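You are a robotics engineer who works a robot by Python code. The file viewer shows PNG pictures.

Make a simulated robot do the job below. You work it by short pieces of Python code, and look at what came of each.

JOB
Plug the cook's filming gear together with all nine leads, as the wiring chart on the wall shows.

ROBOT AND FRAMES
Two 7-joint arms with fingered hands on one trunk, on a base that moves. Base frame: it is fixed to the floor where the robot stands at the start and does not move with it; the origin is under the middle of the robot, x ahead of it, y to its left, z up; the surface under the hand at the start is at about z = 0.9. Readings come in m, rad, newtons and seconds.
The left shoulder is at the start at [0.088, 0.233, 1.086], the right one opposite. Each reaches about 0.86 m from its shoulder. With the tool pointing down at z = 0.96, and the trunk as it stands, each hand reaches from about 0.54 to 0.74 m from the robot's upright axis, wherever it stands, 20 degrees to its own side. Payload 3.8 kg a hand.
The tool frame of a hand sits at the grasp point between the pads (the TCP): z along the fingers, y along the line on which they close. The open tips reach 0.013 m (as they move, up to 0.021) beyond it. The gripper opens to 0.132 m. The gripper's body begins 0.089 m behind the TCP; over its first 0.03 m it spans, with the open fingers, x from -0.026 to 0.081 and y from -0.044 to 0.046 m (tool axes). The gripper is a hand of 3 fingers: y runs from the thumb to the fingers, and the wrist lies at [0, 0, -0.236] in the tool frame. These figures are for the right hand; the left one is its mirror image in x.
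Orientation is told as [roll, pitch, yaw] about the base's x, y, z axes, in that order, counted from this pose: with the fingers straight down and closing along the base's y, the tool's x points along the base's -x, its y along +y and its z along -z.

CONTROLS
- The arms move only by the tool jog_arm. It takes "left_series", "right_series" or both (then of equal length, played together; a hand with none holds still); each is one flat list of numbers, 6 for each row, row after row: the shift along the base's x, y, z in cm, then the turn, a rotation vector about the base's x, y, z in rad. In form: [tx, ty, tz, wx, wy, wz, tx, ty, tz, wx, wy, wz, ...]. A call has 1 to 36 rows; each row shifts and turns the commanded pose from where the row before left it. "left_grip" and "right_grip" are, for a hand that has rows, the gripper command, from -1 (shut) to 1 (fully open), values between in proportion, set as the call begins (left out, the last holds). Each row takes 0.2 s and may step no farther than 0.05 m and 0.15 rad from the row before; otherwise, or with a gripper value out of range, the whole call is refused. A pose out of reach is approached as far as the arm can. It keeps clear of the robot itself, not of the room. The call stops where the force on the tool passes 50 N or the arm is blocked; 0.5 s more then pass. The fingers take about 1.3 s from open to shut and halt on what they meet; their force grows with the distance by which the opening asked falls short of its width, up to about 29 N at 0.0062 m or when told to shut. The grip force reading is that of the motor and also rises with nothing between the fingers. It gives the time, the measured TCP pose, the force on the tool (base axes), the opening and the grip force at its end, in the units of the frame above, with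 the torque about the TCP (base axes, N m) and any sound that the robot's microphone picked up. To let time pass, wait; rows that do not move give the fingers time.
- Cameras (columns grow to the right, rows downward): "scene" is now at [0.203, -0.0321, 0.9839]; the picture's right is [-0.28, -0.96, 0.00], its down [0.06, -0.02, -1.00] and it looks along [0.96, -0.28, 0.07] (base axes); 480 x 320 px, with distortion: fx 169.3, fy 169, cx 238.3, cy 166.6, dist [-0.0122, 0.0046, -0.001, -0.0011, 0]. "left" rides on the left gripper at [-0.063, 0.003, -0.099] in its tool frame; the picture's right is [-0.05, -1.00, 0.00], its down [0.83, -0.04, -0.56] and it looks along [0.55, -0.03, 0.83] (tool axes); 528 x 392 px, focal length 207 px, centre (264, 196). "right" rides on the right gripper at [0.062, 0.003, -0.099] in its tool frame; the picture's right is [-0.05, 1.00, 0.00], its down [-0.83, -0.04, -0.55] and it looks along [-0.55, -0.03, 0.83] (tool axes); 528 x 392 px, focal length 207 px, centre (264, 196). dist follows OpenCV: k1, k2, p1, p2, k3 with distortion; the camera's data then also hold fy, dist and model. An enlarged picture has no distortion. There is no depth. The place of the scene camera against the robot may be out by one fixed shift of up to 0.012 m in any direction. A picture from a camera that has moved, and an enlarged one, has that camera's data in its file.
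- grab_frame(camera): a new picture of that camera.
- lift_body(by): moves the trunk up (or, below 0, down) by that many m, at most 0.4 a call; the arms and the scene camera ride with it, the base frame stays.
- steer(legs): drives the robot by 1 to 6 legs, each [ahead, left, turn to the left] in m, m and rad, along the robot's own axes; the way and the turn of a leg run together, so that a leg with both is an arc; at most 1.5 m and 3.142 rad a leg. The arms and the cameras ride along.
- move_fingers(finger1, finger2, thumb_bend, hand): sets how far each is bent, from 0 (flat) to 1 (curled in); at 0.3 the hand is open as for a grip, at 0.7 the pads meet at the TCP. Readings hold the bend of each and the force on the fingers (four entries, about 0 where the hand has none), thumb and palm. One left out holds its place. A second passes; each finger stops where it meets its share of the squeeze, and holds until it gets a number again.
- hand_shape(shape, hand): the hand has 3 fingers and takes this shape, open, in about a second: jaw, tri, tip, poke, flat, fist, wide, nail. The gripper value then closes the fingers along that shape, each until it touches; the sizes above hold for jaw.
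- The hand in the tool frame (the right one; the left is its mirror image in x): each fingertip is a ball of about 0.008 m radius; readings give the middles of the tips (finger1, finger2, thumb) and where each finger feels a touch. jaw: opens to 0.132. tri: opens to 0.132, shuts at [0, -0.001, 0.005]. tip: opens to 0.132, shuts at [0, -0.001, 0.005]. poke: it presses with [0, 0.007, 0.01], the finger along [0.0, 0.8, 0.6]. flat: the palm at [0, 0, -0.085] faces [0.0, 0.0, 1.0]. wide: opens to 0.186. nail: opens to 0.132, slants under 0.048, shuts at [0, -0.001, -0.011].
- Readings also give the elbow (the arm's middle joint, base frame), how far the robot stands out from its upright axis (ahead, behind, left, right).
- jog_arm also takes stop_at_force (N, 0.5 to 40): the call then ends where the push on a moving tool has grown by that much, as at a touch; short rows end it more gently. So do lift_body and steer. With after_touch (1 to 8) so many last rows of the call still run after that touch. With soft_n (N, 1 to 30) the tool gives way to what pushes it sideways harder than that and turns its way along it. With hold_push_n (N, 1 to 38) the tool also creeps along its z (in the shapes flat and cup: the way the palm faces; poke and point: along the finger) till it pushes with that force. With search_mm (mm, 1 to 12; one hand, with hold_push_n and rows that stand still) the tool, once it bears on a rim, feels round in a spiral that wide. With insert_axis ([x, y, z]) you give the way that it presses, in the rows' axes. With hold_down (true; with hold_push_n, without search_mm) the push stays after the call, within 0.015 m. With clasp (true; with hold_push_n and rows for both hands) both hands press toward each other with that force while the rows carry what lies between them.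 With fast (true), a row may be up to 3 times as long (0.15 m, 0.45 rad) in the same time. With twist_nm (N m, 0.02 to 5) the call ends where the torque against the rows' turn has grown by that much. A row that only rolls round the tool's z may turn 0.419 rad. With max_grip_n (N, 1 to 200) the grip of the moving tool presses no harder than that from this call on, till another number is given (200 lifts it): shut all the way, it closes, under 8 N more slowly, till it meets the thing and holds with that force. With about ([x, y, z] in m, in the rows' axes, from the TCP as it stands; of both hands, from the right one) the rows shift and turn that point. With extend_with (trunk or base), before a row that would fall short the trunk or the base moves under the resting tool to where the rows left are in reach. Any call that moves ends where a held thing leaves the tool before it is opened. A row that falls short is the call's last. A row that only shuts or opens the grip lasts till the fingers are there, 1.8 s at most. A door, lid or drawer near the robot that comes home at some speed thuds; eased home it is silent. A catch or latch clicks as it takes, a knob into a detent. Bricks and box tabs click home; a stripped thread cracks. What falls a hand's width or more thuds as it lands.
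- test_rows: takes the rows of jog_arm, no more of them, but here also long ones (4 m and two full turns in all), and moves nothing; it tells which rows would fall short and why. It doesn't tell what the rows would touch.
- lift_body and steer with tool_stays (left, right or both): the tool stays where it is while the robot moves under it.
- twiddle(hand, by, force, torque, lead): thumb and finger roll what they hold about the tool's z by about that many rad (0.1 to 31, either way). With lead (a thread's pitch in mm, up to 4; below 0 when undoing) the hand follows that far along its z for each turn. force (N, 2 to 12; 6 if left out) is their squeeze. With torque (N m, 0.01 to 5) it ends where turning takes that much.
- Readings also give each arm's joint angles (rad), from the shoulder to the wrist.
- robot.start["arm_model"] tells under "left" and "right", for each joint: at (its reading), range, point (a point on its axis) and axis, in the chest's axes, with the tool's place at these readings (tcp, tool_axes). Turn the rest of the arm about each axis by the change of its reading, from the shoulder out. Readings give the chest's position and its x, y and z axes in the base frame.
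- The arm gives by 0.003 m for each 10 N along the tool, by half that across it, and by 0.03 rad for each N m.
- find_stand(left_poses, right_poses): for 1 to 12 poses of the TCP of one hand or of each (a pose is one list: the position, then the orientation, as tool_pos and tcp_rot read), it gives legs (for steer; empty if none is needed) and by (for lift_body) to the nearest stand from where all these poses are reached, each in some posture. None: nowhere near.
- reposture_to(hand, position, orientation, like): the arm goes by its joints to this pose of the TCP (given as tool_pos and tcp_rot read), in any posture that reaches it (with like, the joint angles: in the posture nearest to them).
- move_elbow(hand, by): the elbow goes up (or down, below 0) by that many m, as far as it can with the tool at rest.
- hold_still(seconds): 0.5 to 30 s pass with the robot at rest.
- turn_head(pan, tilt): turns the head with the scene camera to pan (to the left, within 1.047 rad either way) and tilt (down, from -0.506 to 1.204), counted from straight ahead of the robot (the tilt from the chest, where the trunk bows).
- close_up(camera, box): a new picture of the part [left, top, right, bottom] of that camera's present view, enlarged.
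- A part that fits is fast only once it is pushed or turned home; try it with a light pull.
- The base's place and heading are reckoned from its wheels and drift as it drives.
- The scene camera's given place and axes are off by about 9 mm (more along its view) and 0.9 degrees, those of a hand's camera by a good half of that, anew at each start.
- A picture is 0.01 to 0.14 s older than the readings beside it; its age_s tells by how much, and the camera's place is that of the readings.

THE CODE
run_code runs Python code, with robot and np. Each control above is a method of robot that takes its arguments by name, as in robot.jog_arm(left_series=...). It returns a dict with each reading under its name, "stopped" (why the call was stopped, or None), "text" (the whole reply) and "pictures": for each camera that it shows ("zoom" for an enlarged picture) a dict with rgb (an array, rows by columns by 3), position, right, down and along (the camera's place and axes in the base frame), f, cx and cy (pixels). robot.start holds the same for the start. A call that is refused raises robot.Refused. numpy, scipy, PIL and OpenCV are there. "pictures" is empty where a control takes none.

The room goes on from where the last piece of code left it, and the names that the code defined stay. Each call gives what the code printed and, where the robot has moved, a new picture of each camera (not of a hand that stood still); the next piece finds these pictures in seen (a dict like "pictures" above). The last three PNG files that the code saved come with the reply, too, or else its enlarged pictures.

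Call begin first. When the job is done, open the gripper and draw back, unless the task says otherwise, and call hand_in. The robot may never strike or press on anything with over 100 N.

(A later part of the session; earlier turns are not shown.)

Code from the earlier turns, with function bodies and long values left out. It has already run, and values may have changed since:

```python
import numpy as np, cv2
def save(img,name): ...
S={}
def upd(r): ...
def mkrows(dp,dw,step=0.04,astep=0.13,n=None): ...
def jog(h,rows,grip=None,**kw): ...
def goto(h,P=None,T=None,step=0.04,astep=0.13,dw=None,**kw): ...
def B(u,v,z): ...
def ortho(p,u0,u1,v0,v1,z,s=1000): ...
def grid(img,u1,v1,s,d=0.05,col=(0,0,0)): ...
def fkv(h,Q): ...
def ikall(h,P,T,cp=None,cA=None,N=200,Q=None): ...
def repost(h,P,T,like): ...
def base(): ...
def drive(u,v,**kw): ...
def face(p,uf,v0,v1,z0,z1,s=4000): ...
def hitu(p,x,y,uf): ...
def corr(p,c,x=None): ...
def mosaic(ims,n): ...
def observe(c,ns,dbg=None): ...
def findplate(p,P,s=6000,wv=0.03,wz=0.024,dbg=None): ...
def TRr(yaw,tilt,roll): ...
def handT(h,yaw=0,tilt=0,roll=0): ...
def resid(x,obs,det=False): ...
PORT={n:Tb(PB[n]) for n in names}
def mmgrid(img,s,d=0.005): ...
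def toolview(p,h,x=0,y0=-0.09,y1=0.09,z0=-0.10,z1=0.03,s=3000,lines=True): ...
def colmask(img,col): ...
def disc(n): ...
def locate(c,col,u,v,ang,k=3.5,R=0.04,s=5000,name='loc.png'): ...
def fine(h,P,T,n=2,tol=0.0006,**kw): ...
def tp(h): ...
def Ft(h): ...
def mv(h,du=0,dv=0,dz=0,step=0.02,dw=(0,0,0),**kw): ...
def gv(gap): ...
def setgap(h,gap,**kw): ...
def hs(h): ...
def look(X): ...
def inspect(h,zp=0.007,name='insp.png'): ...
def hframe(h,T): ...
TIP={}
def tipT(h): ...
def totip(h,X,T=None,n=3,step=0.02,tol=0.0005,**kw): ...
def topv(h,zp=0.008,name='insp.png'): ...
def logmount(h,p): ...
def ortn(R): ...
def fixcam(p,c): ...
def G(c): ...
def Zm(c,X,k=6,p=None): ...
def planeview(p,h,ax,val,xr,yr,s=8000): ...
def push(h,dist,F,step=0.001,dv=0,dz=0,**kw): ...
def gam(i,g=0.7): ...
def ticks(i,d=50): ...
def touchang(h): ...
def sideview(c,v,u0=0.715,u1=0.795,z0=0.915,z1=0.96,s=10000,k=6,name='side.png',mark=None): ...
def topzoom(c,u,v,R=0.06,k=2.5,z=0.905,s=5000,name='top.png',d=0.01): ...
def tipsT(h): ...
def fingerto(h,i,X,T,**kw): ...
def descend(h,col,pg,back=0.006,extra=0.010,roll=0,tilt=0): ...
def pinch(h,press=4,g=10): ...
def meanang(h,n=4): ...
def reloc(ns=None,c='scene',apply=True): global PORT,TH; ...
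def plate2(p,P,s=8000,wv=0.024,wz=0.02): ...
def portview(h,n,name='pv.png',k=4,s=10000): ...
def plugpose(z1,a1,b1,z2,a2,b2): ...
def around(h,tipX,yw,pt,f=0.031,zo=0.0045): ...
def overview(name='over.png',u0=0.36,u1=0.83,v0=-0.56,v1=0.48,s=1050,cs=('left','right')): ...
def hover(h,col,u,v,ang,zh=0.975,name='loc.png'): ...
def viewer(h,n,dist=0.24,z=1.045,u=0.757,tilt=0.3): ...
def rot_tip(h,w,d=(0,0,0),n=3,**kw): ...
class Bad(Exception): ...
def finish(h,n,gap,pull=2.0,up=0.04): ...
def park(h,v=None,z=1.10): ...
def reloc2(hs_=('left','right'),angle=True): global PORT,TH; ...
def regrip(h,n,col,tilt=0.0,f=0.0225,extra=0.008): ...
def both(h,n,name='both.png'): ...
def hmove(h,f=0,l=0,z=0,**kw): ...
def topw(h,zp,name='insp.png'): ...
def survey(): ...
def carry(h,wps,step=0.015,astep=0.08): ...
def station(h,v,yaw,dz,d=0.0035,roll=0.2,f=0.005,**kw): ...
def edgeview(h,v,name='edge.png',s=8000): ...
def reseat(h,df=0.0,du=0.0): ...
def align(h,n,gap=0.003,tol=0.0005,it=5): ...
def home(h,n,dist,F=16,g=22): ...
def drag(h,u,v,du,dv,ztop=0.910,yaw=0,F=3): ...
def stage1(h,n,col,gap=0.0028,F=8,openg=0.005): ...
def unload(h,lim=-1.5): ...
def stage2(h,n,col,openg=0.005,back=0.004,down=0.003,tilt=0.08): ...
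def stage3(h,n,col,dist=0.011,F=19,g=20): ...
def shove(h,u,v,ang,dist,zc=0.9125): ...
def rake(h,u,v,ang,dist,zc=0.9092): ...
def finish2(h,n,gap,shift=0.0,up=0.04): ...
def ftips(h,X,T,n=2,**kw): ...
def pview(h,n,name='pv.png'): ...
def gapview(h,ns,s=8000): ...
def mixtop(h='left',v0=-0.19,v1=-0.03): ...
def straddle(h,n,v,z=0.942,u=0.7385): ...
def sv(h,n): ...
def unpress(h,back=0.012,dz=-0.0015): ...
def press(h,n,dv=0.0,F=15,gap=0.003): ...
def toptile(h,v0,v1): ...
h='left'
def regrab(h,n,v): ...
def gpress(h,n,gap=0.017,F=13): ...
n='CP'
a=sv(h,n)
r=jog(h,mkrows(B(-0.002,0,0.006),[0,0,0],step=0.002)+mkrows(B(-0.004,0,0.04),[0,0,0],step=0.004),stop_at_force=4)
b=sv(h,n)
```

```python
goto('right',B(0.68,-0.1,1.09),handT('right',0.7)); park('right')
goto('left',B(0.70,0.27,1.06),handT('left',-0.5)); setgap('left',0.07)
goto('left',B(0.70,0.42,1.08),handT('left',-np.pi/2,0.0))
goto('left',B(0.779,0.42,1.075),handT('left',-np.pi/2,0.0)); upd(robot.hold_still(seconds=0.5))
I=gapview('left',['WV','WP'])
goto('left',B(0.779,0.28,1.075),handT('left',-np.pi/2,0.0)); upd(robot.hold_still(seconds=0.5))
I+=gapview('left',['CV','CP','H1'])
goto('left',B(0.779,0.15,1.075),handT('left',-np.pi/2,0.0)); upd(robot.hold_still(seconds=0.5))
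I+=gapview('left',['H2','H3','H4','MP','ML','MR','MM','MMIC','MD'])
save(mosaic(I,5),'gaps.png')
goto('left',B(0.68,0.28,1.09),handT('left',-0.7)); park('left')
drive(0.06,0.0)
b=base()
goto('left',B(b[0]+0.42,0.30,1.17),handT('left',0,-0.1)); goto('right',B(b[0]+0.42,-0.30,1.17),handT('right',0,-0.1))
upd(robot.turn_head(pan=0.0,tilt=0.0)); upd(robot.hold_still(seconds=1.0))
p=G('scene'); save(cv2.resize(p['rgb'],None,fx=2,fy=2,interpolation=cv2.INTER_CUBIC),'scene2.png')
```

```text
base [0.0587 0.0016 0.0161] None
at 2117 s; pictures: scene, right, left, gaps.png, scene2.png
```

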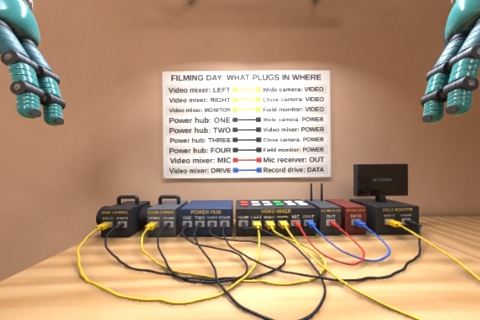

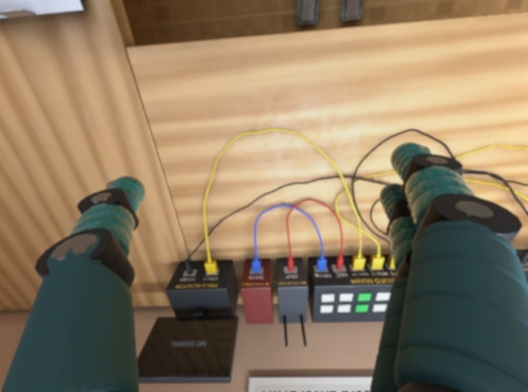

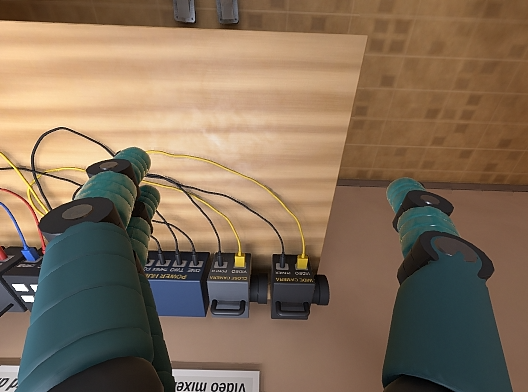

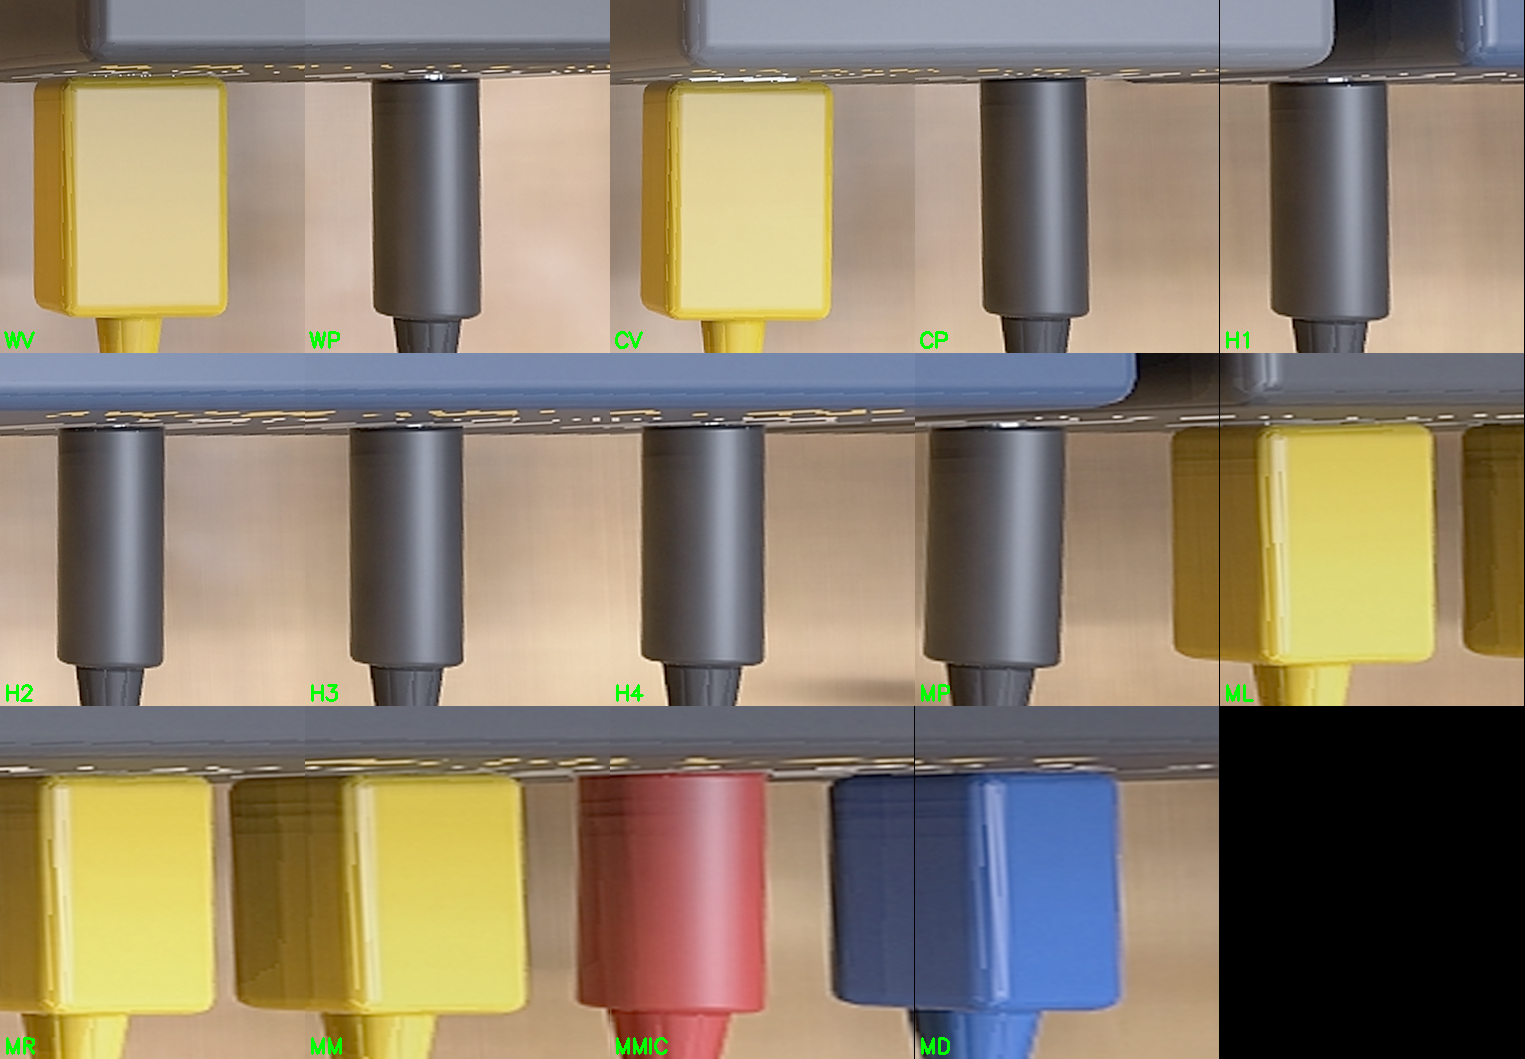

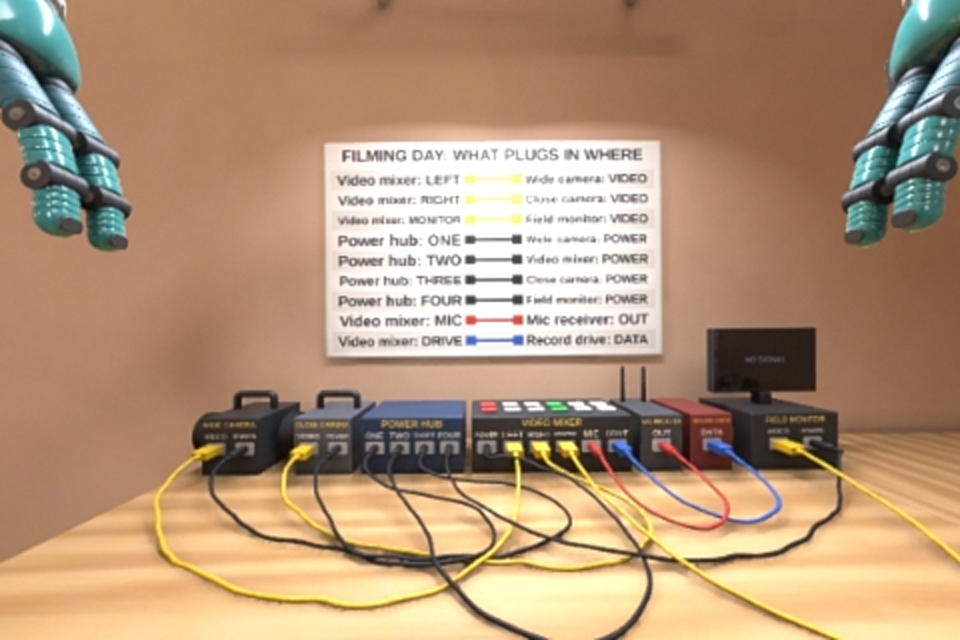

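```python
r=upd(robot.hold_still(seconds=8)); print(r.get('heard')); hs('left'); hs('right')
p=G('scene'); ims=[]
for v in (0.30,0.05,-0.17,-0.40):
    ims.append(Zm('scene',B(0.77,v,0.945),4.2,p)['rgb'])
save(mosaic(ims,2),'final.png')
```

```text
None
left tcp [0.4796 0.2992 1.1709] F [-0.2 -0.1 -0.4] gap 0.1307 grip 0.1 ff [0.1, 0.0, 0.0, 0.1, 0.0, 0.0] tips [[-0.0114, 0.0747, 0.0047], [0.0116, 0.0727, 0.0055], [-0.0005, -0.075, 0.0041]] None
right tcp [ 0.4775 -0.2969  1.1686] F [0.7 0.2 0.2] gap 0.132 grip 0.0 ff [0.0, 0.1, 0.0, 0.1, 0.1, 0.0] tips [[0.0119, 0.0734, 0.0053], [-0.0115, 0.074, 0.0041], [0.0002, -0.0752, 0.0048]] None
at 2125 s; pictures: scene, final.png
```

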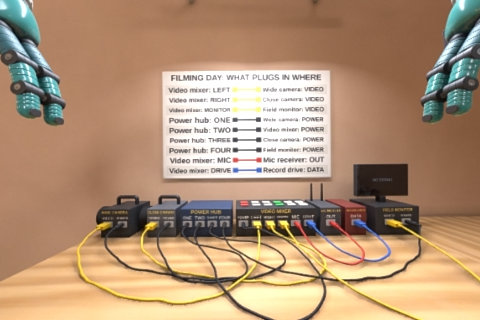

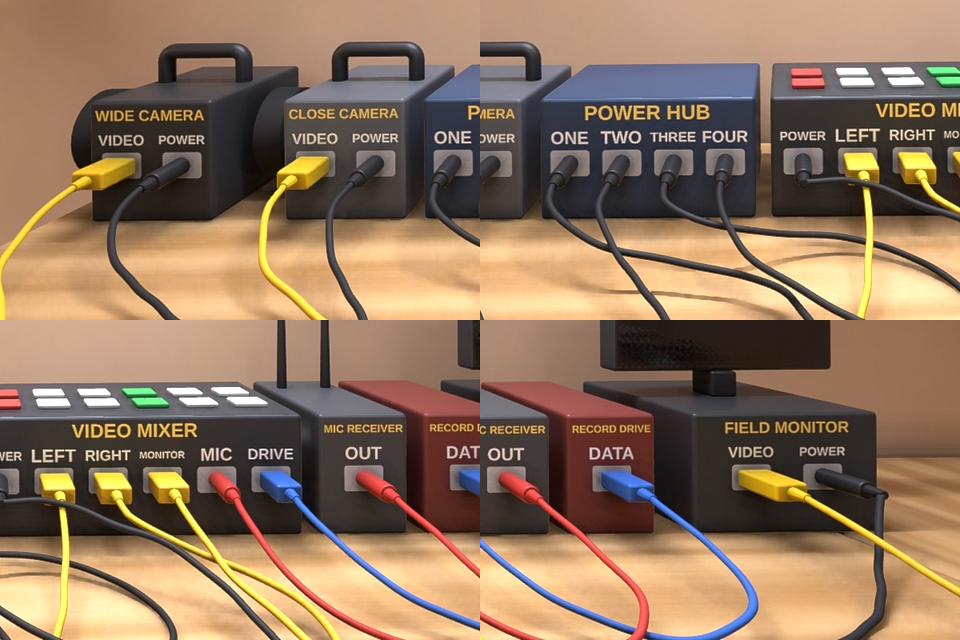

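Request:
hand_in()

```text
Handed in.
```

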